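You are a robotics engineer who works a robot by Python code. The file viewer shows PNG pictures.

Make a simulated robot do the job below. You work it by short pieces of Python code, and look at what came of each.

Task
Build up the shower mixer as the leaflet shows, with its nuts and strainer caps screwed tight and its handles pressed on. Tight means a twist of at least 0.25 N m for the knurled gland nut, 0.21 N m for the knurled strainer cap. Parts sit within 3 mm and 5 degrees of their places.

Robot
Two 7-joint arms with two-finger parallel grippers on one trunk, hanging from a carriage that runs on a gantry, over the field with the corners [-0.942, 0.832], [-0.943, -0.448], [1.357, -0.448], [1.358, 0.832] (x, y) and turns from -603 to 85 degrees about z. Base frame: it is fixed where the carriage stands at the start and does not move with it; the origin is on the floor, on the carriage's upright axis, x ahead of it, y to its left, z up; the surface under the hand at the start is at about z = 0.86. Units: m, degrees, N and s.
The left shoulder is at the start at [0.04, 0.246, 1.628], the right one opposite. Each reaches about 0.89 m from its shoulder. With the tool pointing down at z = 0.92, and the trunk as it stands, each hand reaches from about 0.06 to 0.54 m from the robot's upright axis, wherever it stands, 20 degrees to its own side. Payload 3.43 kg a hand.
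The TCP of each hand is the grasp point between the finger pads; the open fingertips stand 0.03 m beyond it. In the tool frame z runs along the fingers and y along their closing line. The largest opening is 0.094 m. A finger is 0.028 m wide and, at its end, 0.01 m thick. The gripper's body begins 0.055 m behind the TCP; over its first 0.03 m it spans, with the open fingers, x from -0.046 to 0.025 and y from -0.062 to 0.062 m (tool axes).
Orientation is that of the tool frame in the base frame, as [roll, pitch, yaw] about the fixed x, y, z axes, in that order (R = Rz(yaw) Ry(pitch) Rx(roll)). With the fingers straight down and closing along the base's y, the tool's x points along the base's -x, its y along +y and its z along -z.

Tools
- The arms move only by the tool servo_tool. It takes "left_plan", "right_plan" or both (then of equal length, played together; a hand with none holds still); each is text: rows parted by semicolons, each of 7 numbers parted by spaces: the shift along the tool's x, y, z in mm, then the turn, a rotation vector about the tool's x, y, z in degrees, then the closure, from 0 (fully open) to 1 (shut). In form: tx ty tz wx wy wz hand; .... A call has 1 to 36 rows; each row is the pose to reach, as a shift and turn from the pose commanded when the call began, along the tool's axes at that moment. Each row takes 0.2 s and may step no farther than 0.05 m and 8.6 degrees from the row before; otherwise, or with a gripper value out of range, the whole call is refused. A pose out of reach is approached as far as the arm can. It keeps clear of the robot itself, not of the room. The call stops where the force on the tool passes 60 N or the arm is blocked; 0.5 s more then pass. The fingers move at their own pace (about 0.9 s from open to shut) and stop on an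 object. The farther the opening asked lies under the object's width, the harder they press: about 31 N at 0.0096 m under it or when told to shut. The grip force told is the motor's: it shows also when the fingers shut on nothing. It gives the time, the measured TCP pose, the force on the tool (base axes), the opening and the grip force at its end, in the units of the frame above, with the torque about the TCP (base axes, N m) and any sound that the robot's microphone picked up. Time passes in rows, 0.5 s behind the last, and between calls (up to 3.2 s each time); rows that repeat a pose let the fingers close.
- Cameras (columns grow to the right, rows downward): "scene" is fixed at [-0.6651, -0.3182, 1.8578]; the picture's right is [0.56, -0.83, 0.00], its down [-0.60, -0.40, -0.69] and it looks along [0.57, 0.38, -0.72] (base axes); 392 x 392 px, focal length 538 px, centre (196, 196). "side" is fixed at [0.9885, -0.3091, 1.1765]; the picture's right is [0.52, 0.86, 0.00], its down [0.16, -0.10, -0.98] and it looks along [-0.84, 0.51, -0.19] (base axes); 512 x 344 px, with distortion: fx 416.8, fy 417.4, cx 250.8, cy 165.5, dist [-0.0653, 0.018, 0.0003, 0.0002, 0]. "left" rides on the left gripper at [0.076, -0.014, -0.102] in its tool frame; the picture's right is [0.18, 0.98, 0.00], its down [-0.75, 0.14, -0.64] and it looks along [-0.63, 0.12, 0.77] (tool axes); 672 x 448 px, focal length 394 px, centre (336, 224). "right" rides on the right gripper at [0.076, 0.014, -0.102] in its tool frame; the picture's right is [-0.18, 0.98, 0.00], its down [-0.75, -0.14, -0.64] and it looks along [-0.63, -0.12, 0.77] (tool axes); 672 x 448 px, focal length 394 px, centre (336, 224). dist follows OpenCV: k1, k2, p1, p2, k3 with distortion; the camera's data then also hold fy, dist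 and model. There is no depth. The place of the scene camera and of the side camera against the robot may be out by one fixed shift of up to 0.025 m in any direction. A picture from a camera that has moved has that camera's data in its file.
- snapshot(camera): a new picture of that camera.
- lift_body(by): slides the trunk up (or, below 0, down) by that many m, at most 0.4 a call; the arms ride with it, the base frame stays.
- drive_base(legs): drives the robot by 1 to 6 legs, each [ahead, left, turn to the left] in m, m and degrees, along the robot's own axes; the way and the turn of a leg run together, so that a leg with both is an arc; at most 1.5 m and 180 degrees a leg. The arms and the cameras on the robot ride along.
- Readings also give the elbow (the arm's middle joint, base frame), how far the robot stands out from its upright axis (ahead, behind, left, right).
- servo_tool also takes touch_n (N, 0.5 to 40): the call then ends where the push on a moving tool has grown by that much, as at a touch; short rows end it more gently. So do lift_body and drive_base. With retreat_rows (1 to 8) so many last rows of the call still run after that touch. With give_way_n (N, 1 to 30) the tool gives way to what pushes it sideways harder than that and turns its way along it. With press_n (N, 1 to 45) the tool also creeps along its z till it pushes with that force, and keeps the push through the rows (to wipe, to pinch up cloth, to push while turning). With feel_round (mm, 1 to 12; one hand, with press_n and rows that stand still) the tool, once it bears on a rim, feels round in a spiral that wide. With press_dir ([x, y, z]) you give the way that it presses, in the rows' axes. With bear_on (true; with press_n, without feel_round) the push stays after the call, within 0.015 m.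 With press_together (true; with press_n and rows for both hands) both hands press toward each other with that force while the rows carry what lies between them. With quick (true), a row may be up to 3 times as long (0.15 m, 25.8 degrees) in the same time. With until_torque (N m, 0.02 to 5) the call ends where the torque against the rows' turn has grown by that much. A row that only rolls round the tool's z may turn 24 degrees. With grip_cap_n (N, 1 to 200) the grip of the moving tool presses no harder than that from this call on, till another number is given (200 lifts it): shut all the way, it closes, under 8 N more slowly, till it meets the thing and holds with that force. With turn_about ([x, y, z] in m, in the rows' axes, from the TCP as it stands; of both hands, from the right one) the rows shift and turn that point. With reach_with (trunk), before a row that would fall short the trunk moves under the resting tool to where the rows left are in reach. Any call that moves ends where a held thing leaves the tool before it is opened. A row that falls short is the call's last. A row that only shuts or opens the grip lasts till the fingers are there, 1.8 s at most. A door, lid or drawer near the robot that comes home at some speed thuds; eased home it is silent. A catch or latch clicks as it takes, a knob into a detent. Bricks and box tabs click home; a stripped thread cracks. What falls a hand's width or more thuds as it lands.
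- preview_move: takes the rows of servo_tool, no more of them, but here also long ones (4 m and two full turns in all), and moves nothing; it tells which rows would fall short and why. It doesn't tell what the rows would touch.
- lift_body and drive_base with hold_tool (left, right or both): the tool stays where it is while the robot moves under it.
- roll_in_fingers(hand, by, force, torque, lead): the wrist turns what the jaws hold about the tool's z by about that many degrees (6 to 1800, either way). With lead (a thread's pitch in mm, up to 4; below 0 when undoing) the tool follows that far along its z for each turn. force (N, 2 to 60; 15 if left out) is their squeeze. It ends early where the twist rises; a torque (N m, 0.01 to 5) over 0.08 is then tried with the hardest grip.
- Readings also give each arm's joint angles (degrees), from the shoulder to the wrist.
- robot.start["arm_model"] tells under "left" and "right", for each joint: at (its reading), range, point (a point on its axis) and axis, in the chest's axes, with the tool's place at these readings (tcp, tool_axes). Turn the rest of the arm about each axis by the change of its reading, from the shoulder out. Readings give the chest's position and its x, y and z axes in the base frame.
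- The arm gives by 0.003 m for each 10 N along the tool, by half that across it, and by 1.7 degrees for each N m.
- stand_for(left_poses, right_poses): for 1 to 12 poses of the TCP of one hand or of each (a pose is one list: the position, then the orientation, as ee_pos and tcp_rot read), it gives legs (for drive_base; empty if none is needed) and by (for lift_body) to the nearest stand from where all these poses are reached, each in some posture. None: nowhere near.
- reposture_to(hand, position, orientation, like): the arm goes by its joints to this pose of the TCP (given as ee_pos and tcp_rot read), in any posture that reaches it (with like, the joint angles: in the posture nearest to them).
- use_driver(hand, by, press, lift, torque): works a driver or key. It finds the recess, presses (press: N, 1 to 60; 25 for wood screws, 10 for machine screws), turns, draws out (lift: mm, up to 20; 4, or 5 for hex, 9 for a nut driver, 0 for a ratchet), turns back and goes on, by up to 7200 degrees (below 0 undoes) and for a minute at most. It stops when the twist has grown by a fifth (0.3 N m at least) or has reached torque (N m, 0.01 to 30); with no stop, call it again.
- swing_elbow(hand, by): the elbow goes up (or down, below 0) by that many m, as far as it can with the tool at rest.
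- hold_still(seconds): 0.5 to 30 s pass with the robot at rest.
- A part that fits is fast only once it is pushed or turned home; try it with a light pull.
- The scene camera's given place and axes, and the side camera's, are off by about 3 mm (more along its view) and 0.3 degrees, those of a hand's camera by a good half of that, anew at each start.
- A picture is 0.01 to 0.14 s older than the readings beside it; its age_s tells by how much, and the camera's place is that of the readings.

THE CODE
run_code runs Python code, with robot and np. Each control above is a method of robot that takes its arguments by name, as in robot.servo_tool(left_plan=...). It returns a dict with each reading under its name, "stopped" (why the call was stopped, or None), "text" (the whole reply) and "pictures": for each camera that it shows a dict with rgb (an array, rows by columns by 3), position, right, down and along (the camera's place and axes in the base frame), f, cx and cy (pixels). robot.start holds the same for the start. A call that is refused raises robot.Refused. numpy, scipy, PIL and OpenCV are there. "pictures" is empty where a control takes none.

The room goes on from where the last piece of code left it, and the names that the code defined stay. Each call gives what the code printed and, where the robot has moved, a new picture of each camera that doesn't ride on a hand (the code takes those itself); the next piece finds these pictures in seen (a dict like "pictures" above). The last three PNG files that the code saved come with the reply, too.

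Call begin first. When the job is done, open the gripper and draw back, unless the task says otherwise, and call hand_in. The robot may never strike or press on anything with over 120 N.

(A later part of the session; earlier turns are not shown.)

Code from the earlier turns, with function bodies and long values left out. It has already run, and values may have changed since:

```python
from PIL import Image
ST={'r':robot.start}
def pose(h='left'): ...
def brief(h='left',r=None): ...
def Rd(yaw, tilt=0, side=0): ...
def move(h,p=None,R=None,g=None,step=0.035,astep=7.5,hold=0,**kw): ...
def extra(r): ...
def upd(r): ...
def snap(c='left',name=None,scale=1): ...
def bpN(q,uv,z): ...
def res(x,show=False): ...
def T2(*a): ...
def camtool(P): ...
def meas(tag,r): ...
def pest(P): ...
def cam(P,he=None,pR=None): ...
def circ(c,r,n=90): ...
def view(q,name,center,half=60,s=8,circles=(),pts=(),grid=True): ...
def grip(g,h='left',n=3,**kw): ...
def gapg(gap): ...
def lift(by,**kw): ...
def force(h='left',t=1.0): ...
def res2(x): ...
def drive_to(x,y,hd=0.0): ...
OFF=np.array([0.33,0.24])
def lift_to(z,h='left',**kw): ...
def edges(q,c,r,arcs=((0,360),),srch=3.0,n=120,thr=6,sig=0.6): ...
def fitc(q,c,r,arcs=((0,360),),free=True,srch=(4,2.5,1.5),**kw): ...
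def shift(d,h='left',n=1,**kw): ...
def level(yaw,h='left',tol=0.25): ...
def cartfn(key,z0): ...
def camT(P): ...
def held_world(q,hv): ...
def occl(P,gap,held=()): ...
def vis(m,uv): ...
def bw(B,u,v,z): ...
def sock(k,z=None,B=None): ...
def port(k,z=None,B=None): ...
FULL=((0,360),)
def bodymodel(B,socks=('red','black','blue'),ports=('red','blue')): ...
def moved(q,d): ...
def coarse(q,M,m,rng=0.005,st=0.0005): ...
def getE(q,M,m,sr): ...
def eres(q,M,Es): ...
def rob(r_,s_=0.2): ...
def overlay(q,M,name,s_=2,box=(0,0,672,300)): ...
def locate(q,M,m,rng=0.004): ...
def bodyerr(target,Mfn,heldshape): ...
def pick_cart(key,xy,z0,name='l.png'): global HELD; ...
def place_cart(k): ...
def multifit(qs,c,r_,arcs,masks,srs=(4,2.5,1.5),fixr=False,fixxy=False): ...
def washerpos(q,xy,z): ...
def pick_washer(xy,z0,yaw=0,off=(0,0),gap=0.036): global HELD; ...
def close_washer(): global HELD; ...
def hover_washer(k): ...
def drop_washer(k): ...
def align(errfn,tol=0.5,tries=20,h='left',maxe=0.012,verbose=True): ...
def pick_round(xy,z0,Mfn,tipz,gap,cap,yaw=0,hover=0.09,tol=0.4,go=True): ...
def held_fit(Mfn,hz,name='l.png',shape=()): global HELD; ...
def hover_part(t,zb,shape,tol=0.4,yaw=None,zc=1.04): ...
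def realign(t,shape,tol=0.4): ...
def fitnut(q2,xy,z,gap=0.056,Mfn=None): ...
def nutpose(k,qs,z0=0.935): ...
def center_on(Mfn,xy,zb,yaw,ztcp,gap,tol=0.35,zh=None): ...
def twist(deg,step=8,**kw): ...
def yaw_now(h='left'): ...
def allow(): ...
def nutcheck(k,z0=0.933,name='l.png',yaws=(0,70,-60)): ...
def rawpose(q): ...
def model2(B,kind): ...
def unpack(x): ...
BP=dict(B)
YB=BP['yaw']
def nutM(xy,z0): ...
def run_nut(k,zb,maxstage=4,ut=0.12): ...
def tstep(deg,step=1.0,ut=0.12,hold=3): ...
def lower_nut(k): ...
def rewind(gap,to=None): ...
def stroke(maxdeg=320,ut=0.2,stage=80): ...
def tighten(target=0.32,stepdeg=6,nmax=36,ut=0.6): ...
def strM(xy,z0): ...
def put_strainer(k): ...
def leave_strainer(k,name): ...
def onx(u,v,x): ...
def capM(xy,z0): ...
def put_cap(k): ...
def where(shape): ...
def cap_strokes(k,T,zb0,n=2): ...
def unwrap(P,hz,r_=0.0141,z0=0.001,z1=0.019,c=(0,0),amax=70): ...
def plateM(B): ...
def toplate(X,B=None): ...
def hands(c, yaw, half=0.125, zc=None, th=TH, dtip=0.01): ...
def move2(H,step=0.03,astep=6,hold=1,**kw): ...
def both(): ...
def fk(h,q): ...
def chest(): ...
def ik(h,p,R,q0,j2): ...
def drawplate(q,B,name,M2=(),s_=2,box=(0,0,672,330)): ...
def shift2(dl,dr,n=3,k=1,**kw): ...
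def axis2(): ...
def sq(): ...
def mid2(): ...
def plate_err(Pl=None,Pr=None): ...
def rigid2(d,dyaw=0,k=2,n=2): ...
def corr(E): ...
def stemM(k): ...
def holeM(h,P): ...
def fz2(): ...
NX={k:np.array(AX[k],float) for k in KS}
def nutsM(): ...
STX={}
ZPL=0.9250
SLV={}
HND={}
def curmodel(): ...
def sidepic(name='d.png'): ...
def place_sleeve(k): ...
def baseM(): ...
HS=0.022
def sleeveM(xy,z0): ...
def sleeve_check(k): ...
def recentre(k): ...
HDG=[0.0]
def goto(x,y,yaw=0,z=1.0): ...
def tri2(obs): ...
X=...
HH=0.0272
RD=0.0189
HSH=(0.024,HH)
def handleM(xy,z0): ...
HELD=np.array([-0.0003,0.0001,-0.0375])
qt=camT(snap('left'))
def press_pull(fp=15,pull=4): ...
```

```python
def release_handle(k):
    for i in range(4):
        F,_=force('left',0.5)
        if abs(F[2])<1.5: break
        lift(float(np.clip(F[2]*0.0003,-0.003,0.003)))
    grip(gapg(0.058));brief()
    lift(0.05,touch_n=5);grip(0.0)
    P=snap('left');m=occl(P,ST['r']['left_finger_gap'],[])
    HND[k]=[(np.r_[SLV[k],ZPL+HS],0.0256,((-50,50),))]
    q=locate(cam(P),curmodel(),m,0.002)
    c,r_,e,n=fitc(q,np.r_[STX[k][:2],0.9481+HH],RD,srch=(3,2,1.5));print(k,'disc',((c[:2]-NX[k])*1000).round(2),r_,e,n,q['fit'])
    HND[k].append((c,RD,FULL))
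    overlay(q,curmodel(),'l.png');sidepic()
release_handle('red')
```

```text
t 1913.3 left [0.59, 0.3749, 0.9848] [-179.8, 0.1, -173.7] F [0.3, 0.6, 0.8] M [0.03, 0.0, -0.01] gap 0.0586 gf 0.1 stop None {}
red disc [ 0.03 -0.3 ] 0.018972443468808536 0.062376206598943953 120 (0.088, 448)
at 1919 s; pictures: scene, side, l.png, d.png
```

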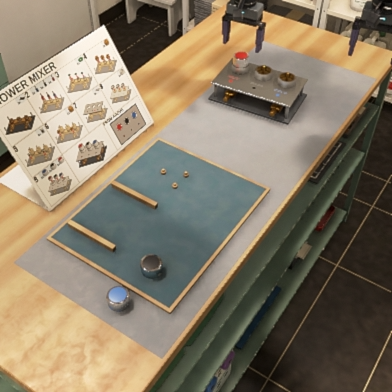

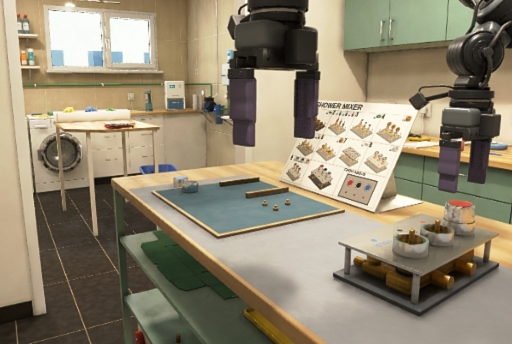

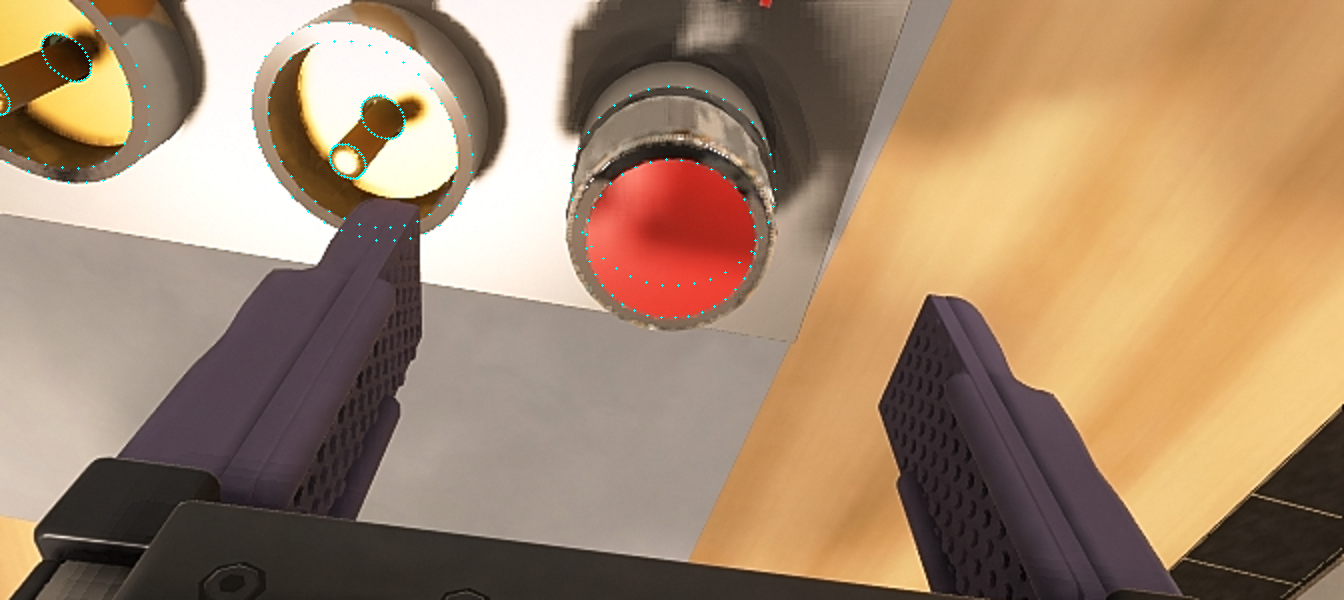

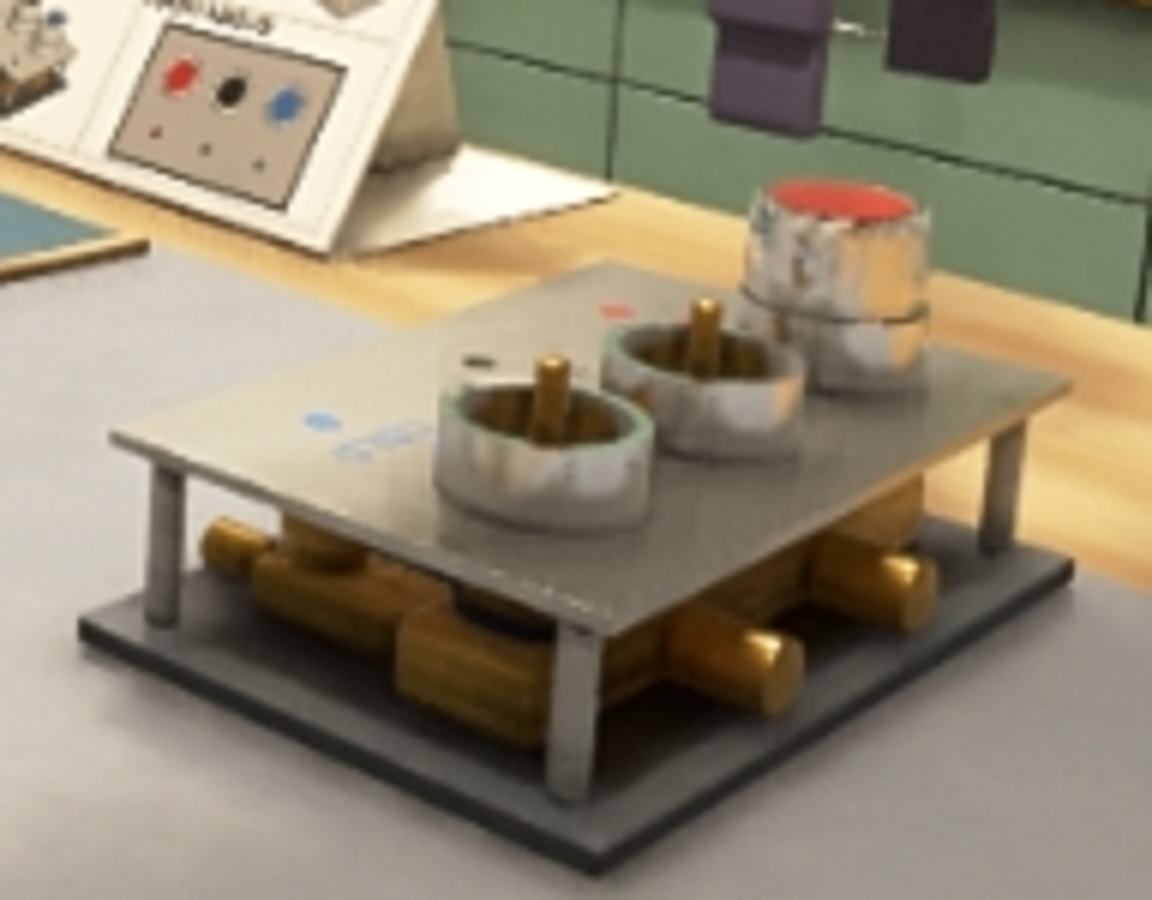

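```python
def fetch_handle(k,z0):
    global HELD
    lift_to(1.045);move('left',None,Rd(0));HDG[0]=25.0
    a=np.radians(25);o=np.array([[np.cos(a),-np.sin(a)],[np.sin(a),np.cos(a)]])@np.array(OFF[:2])
    drive_to(X[k][0]-o[0]+0.1,X[k][1]-o[1],0);upd(robot.drive_base(legs=[[0,0,25.0]]))
    hz=pick_round(X[k][:2],z0,handleM,0.008,0.068,200,yaw=25,tol=0.45);print(hz)
    held_fit(handleM,hz,'h.png')
    qt=camT(snap('left'));zz=(HELD[2]+hz)/2
    c,r_,e,n=fitc(qt,np.r_[HELD[:2],zz+HH],RD,srch=(3,2,1.5));print(c,r_,e,n);HELD=np.r_[c[:2],zz]
fetch_handle('black',0.8685);print(HELD)
```

```text
found [-0.1267  0.1753]
align [[1.5, -1.3], [-0.1, 0.6], [-0.1, 0.3]]
(0.084, 120) [-0.4936  0.0045 -0.35  ]
t 1936.7 left [-0.1267, 0.1759, 0.9059] [-179.9, 0.0, -155.3] F [0.1, 0.2, -0.9] M [0.02, -0.02, -0.02] gap 0.0449 gf 30.4 stop None {}
t 1937.8 left [-0.129, 0.1735, 0.9369] [-179.9, 0.0, -155.3] F [0.7, 0.4, 0.2] M [0.02, 0.02, 0.01] gap 0.0449 gf 31.3 stop None {}
-0.03805938373000395
held [  0.4437   0.0177 -37.5209] (0.054, 97) [0.0042 0.0174 0.    ]
[ 0.0006  0.     -0.0106] 0.018935563067234634 0.06442117626202781 119
[ 0.0006  0.     -0.0378]
at 1938 s; pictures: scene, side, h.png
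```

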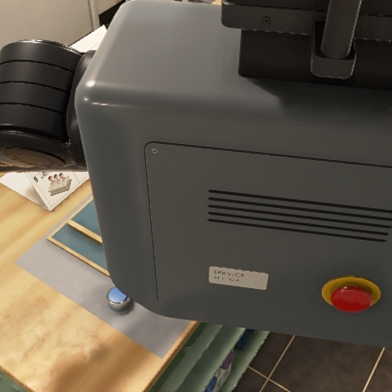

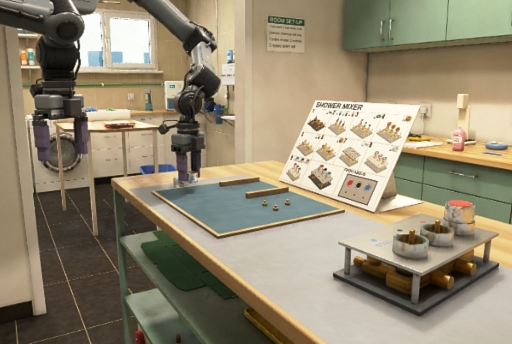

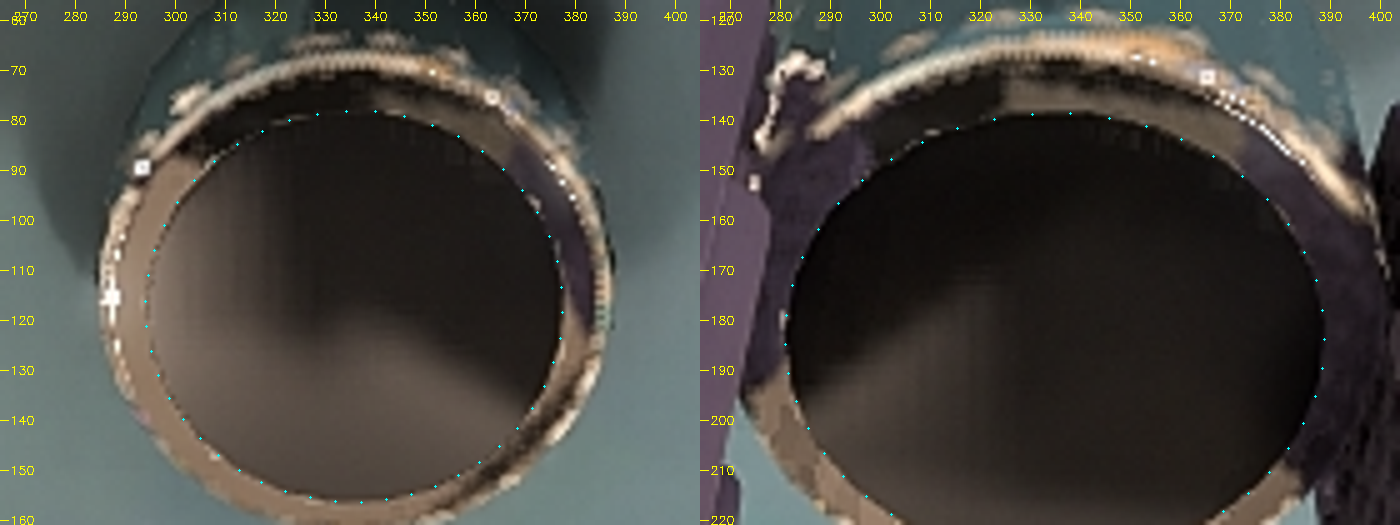

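```python
def bring_handle(k):
    lift_to(1.045);HDG[0]=0.0
    upd(robot.drive_base(legs=[[0.2,0,0]]))
    upd(robot.drive_base(legs=[[0,0,float(-ST['r']['robot x, y, heading'][2])]]))
    q2=hover_part(STX[k][:2],0.9675,HSH,tol=0.35,zc=1.045)
    r=lift(-(held_world(q2,HELD)[2]-0.946),touch_n=4);brief()
    q2=where(HSH);print(force())
    qt=camT(snap('left'));print(fitc(qt,np.r_[HELD[:2],HELD[2]+HH],RD,srch=(3,2,1.5)))
    sidepic()
bring_handle('black')
```

```text
align [[-2.6, -1.5], [0.4, 0.0], [0.2, -0.5], [0.2, -0.5], [0.2, -0.5], [0.2, -0.5], [-0.3, 0.5], [-0.4, 0.4], [0.2, -0.4]]
[ 0.5929  0.7233 -0.0982] (0.068, 602) [0.598  0.3013 0.9675] [0.5982 0.3009]
  >> heard: snap | stopped: the force on the tool changed by as much as was asked; the commanded pose is now the measured one
t 1957.2 left [0.5983, 0.3012, 0.9862] [-179.9, -0.1, -173.7] F [0.1, -0.2, 2.7] M [0.02, 0.04, 0.03] gap 0.0449 gf 30.6 stop the force on the tool changed by as much as was asked; the commanded pose is now the measured one {'heard': 'snap'}
(0.067, 509) [0.5987 0.3009 0.948 ]
(array([-0.7, -0.5,  2.6]), array([-0.03,  0.01,  0.  ]))
(array([ 0.0006,  0.    , -0.0106]), np.float64(0.018923550763532918), 0.061999239373127304, 120)
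at 1958 s; pictures: scene, side, l.png, d.png
```

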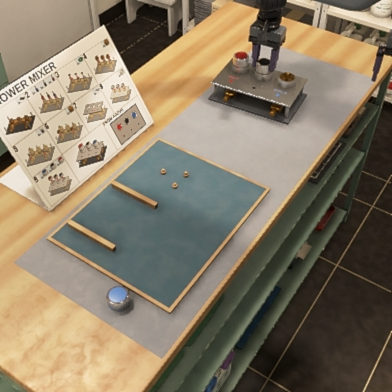

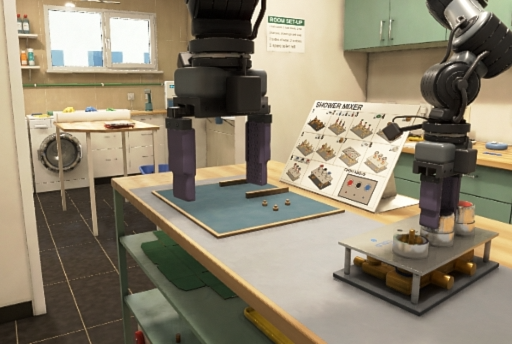

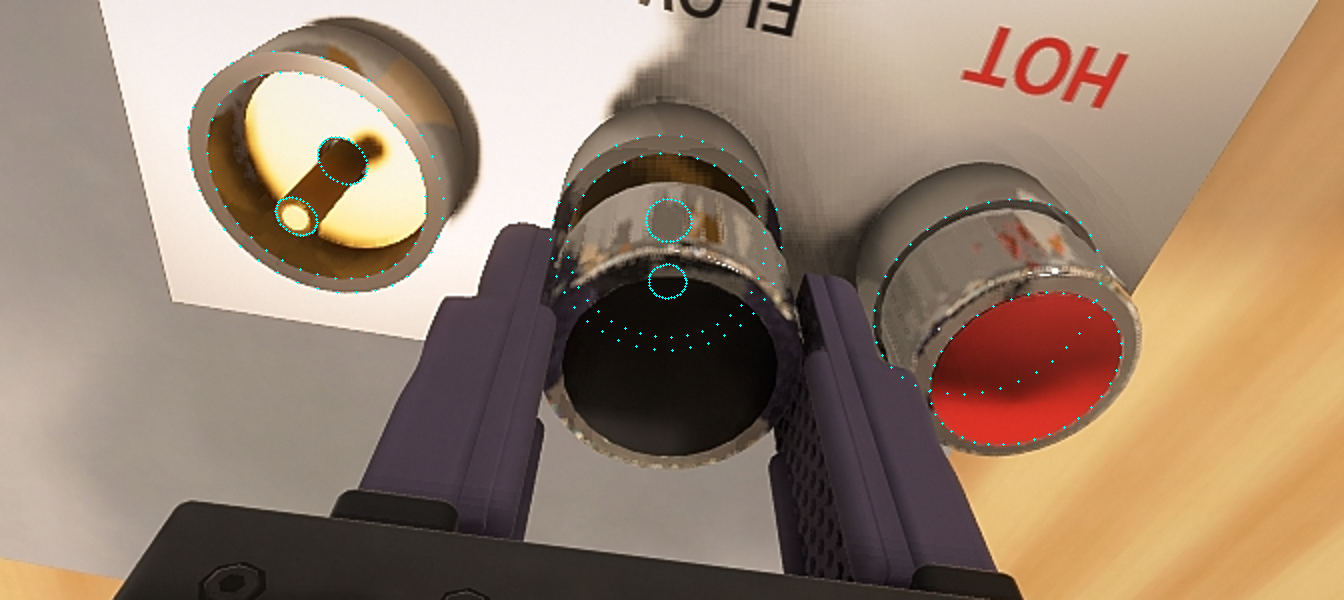

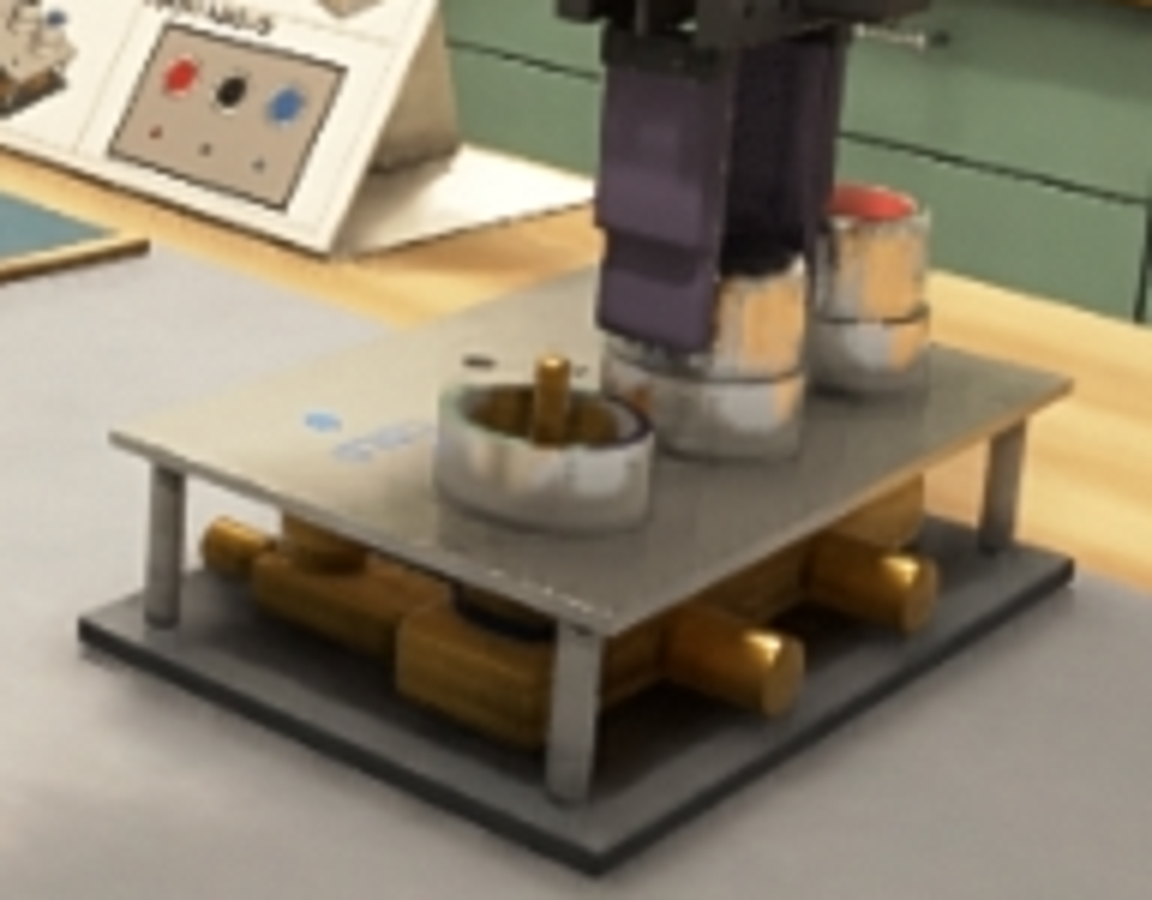

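```python
F=press_pull(14,3.5)
if F[2]<-3.4: release_handle('black')
```

```text
press [-0.3 -1.1  6.7] 0.9862
press [-2.2  0.2 10.2] 0.9862
press [-2.6 -0.5 11.5] 0.9862
press [-2.8 -0.2 15.7] 0.9862
(0.073, 519) [0.5987 0.3009 0.948 ]
up [-2.8 -0.7 11.8] 0.9862
up [-1.5 -0.3  8.9] 0.9862
up [-1.7 -0.4  5.4] 0.9862
up [-0.1 -0.5  2.9] 0.9862
up [-0.2  0.1  3.5] 0.9862
up [-0.2 -0.3 -0.2] 0.9862
up [-0.3 -1.3 -0.2] 0.9862
up [ 0.1  0.2 -3.5] 0.9862
up [ 0.4  0.4 -2.8] 0.9862
(0.068, 514) [0.5987 0.3009 0.948 ]
at 1972 s; pictures: scene, side
```

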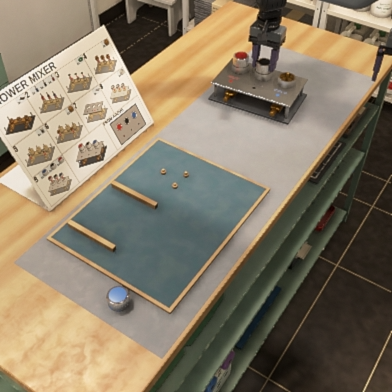

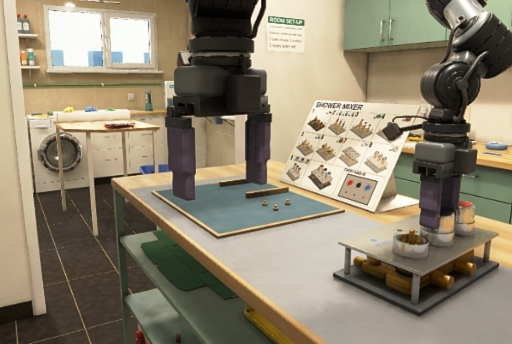

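```python
lift(0.001);F,_=force('left',0.6);print(F,pose()[0]);q2=where(HSH)
if F[2]<-3.4: release_handle('black')
```

```text
[ 1.   0.5 -6.7] [0.5983 0.3012 0.9862]
(0.069, 514) [0.5987 0.3009 0.948 ]
t 1976.0 left [0.5983, 0.3012, 0.9862] [-179.9, 0.0, -173.6] F [-0.2, 0.3, -0.4] M [-0.02, -0.02, -0.01] gap 0.0585 gf 0.1 stop None {}
black disc [ 1.16 -0.09] 0.018951157885554137 0.06478817043362867 118 (0.094, 443)
at 1981 s; pictures: scene, side, l.png, d.png
```

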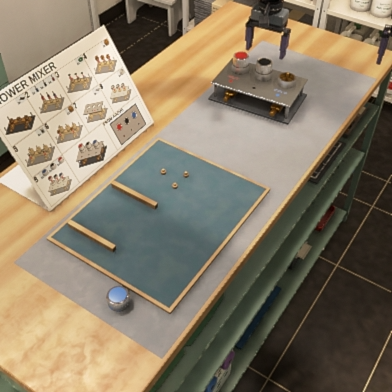

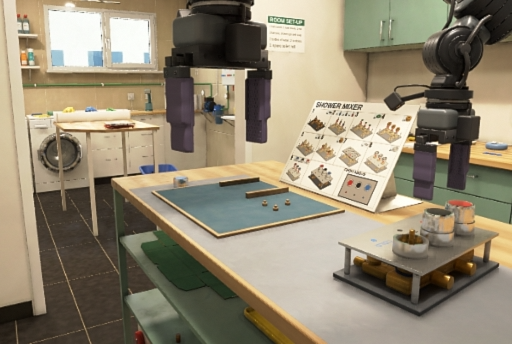

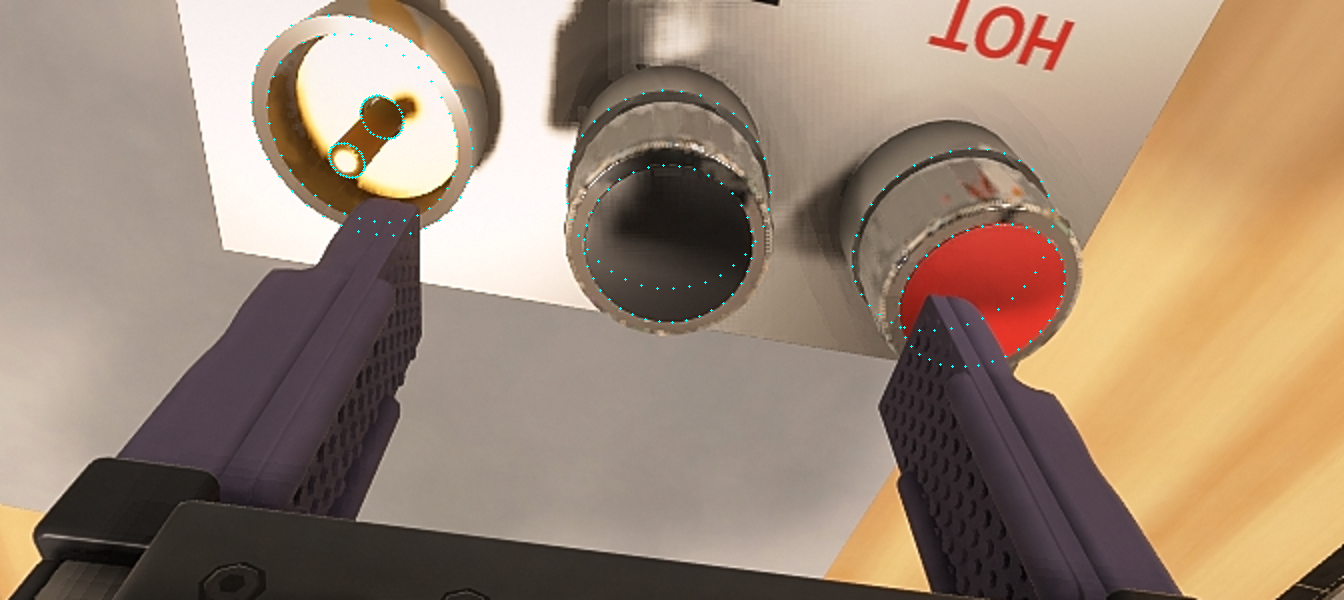

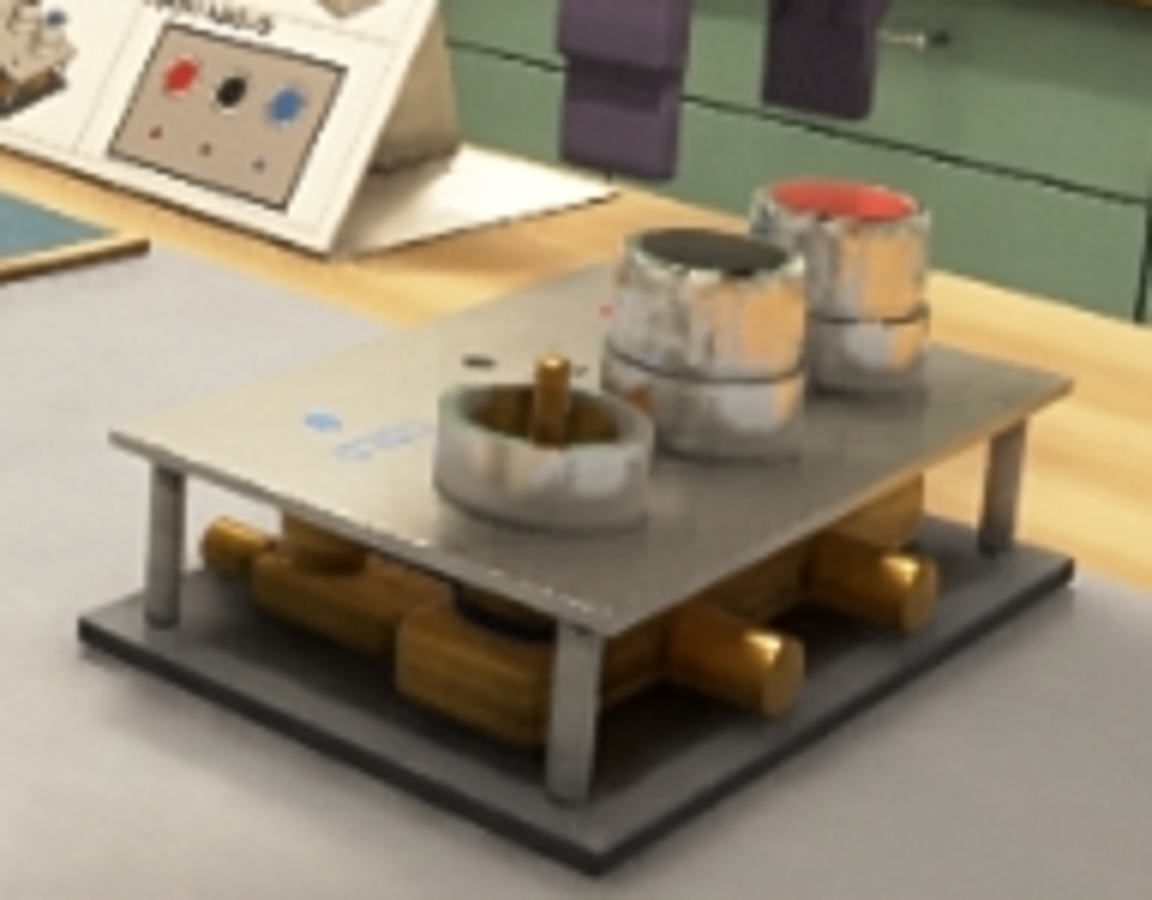

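```python
fetch_handle('blue',0.8605);print(HELD)
```

```text
found [-0.2283  0.1873]
align [[-1.0, -0.7], [0.9, 0.9], [1.1, 0.6], [0.3, 0.1]]
(0.075, 129) [-0.0423  0.5718 -0.3107]
t 2001.4 left [-0.2289, 0.1864, 0.9001] [-179.9, 0.1, -155.1] F [-0.5, -0.4, 0.2] M [0.01, 0.0, 0.04] gap 0.0457 gf 30.7 stop None {}
t 2002.5 left [-0.2287, 0.1854, 0.9275] [-179.9, 0.1, -155.1] F [-0.8, -0.4, 0.0] M [-0.02, 0.0, 0.0] gap 0.0457 gf 30.8 stop None {}
-0.039330439935433836
held [  0.2338   0.0074 -38.1194] (0.113, 103) [-0.0074  0.0309  0.    ]
[ 0.0006  0.0001 -0.0115] 0.019083992692015096 0.09402406071277666 119
[ 0.0006  0.0001 -0.0387]
at 2002 s; pictures: scene, side, h.png
```

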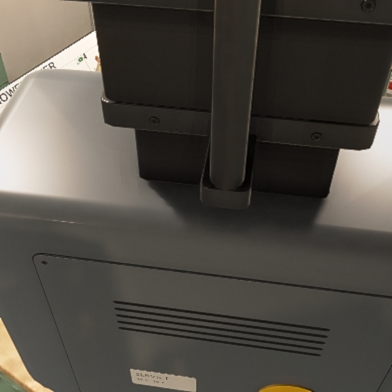

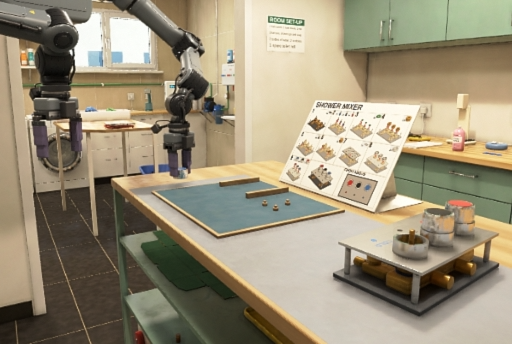

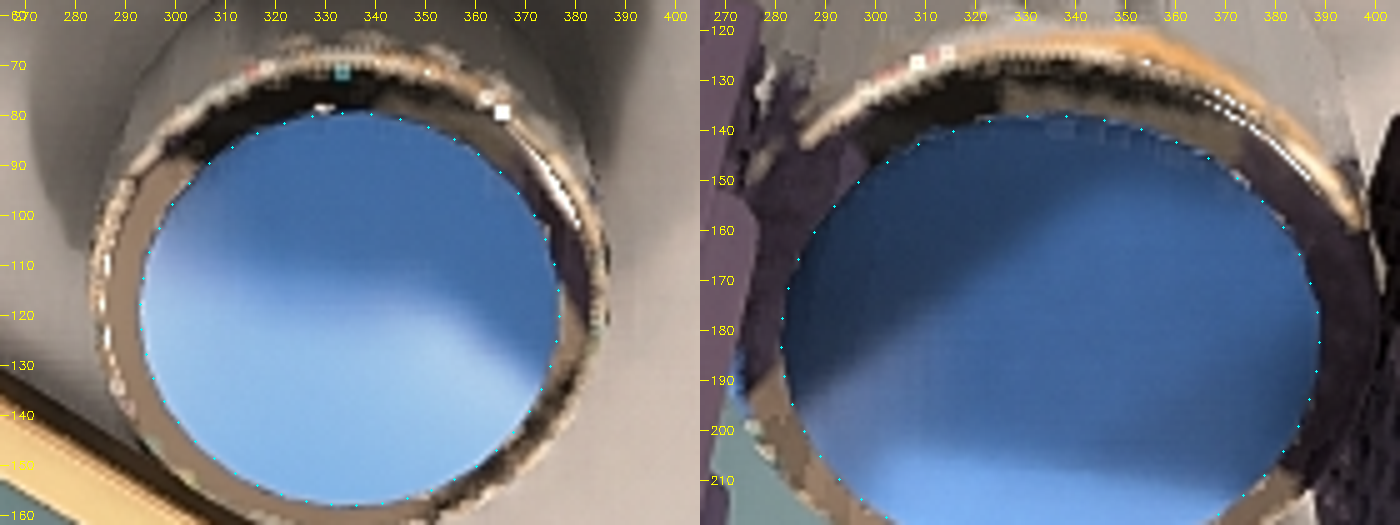

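```python
HELD=np.array([0.0002,0.0001,-0.0381])
bring_handle('blue')
```

```text
align [[-0.4, -2.2], [-0.2, 0.4], [-0.4, 0.1], [-0.4, 0.1]]
[ 0.5155 -0.0885 -0.5214] (0.102, 365) [0.6063 0.2266 0.966 ] [0.606  0.2267]
  >> heard: snap | stopped: the force on the tool changed by as much as was asked; the commanded pose is now the measured one
t 2018.1 left [0.6068, 0.2253, 0.9867] [-179.9, -0.1, -174.0] F [0.1, -0.1, 2.3] M [-0.01, 0.02, 0.03] gap 0.0457 gf 30.7 stop the force on the tool changed by as much as was asked; the commanded pose is now the measured one {'heard': 'snap'}
(0.097, 278) [0.6064 0.2269 0.9479]
(array([0. , 0.1, 1.7]), array([-0.01, -0.01,  0.  ]))
(array([ 0.0001,  0.    , -0.0109]), np.float64(0.01896105210117681), 0.11173889665256134, 119)
at 2019 s; pictures: scene, side, l.png, d.png
```

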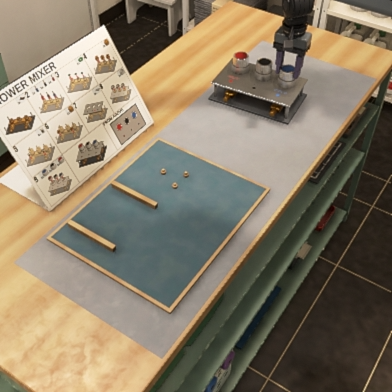

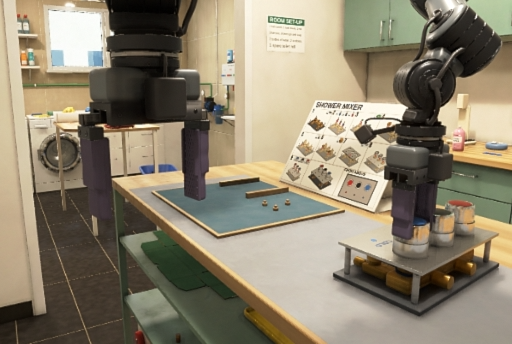

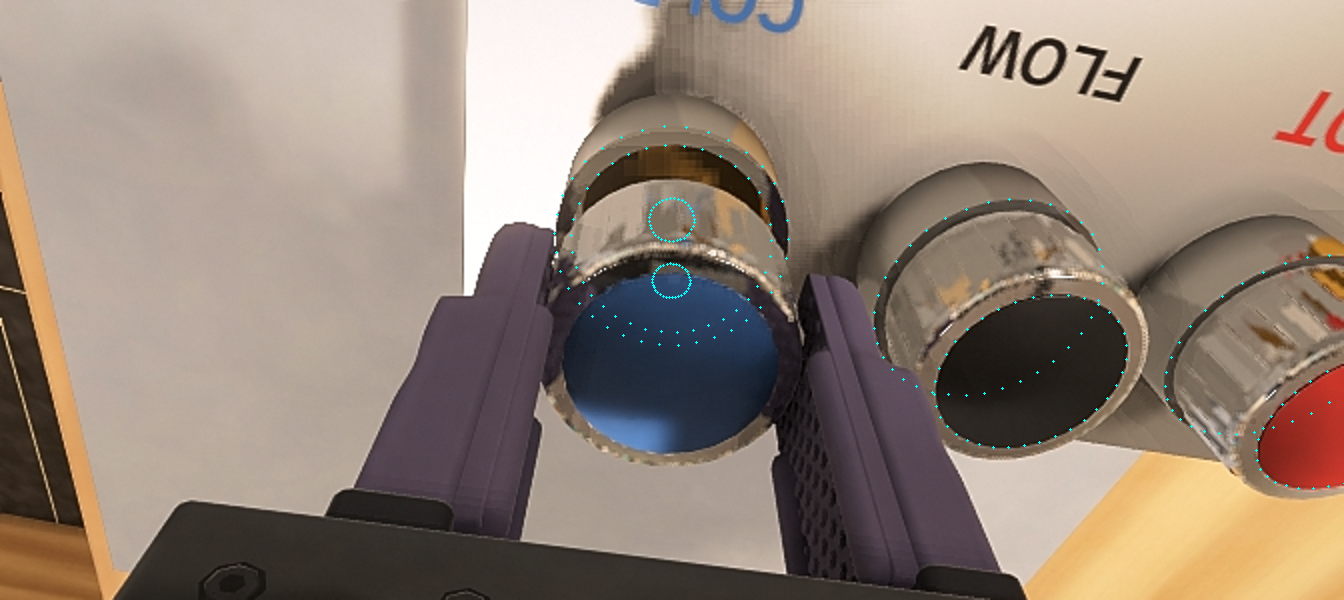

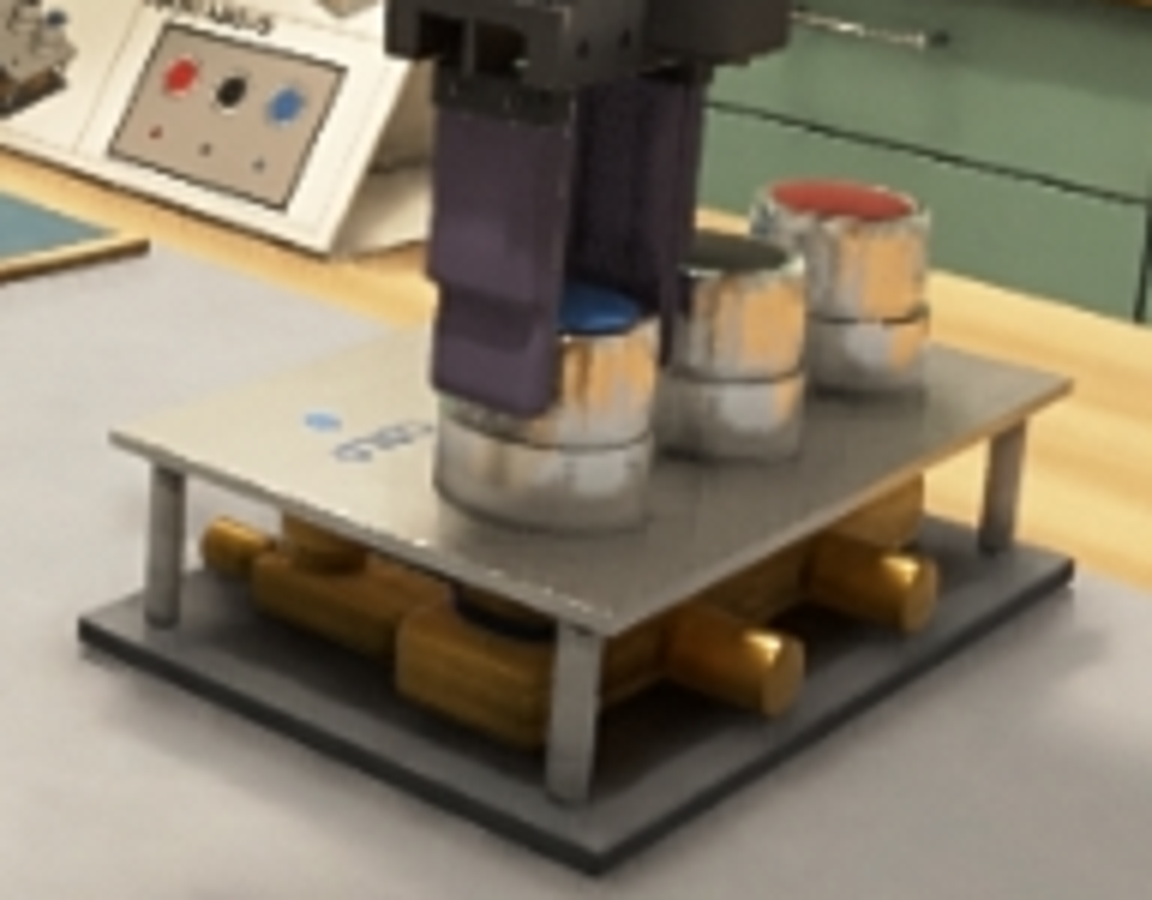

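```python
F=press_pull(14,4)
if F[2]>-4:
    lift(0.001);F,_=force('left',0.6);print(F,pose()[0]);q2=where(HSH)
if F[2]<-3.4: release_handle('blue')
```

```text
press [0.2 1.  6. ] 0.9867
press [-0.8  0.5  8.9] 0.9866
press [-0.5  0.8 11.4] 0.9866
press [-1.8  0.8 12.8] 0.9866
press [-2.8  1.2 17.2] 0.9866
(0.092, 279) [0.6065 0.2268 0.9479]
up [-1.2  1.6 13.3] 0.9866
up [-1.4  0.9 10.9] 0.9866
up [0.  1.7 8.1] 0.9866
up [0.6 0.7 4.9] 0.9866
up [0.4 0.5 3.2] 0.9866
up [1.1 1.5 3.5] 0.9866
up [2.3 1.3 0.3] 0.9867
up [ 2.5  1.3 -0.4] 0.9867
up [ 1.7  1.  -3.4] 0.9867
up [ 3.7  1.5 -3.6] 0.9867
(0.1, 280) [0.6064 0.2268 0.9479]
[ 1.1  0.8 -6.9] [0.6067 0.2251 0.9867]
(0.098, 279) [0.6063 0.2268 0.9479]
t 2040.0 left [0.6067, 0.2251, 0.9866] [-179.9, -0.1, -174.0] F [0.6, -0.1, -0.5] M [0.04, -0.01, -0.02] gap 0.0578 gf 0.0 stop None {}
blue disc [ 0.66 -0.09] 0.018858090547861833 0.06490669364978864 120 (0.118, 342)
at 2045 s; pictures: scene, side, l.png, d.png
```

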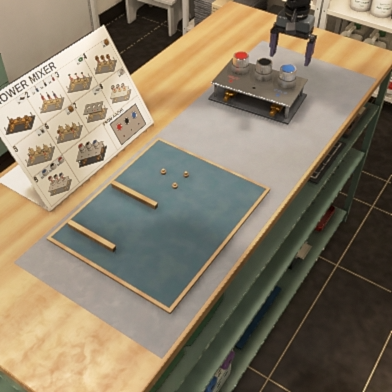

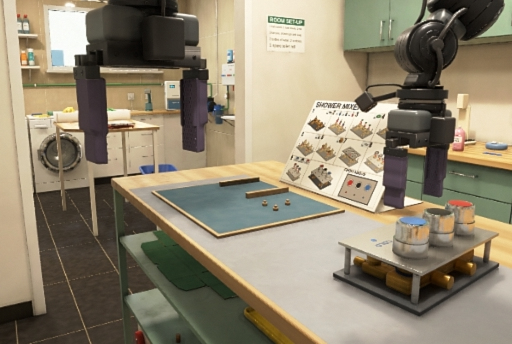

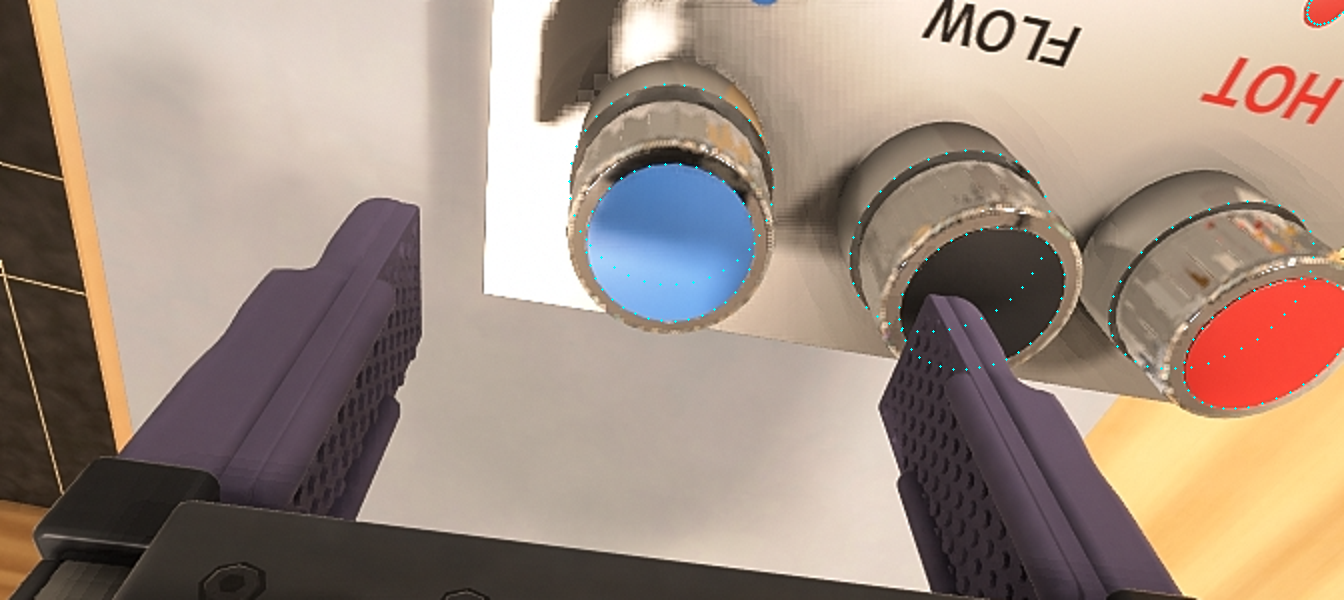

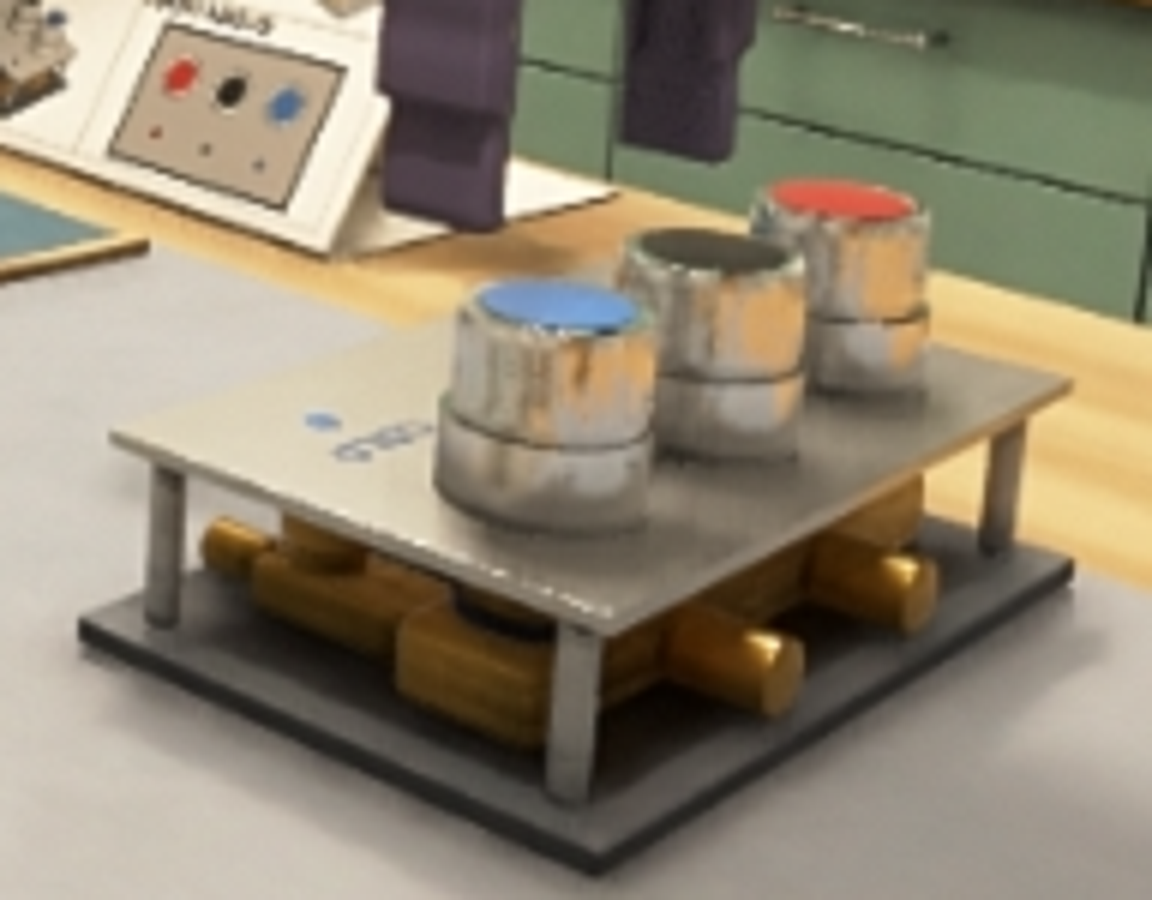

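```python
lift_to(1.05);move('left',np.r_[bw(BP,-0.05,0,0)[:2],1.10],Rd(YB),hold=1)
P=snap('left');q=locate(cam(P),curmodel(),occl(P,0.0937),0.002);print(q['fit'],q['d'][:3]*1000)
Image.fromarray(P['rgb'][:300]).rotate(180).resize((1344,600),Image.BICUBIC).save('top.png')
bx,by,hd=ST['r']['robot x, y, heading']
move('left',[bx+0.33,by+0.24,1.15],Rd(0),hold=1)
drive_to(0.05,-0.30,0);robot.hold_still(seconds=2);upd(robot.hold_still(seconds=1));both()
s0=robot.start['pictures'];s1={c:snap(c) for c in('scene','side')}
Image.fromarray(np.hstack([s0['scene']['rgb'],s1['scene']['rgb']])).resize((1568,784),Image.BICUBIC).save('cmp_scene.png')
Image.fromarray(np.vstack([s0['side']['rgb'][80:],s1['side']['rgb'][80:]])).resize((1024,1056),Image.BICUBIC).save('cmp_side.png')
```

```text
(0.139, 460) [ 0.9045  0.4455 -0.0353]
t 2054.2 left [0.375, -0.0654, 1.153] [-180.0, 0.1, -179.3] F [0.0, 0.0, 0.8] M [-0.01, -0.01, -0.01] gap 0.0936 gf 0.1 stop None {}
t 2054.2 right [0.3545, -0.4552, 1.145] [-179.9, -0.2, -168.7] F [0.5, -0.2, -0.5] M [-0.03, 0.0, -0.02] gap 0.0941 gf 0.0 stop None {}
at 2054 s; pictures: scene, side, top.png, cmp_scene.png, cmp_side.png
```

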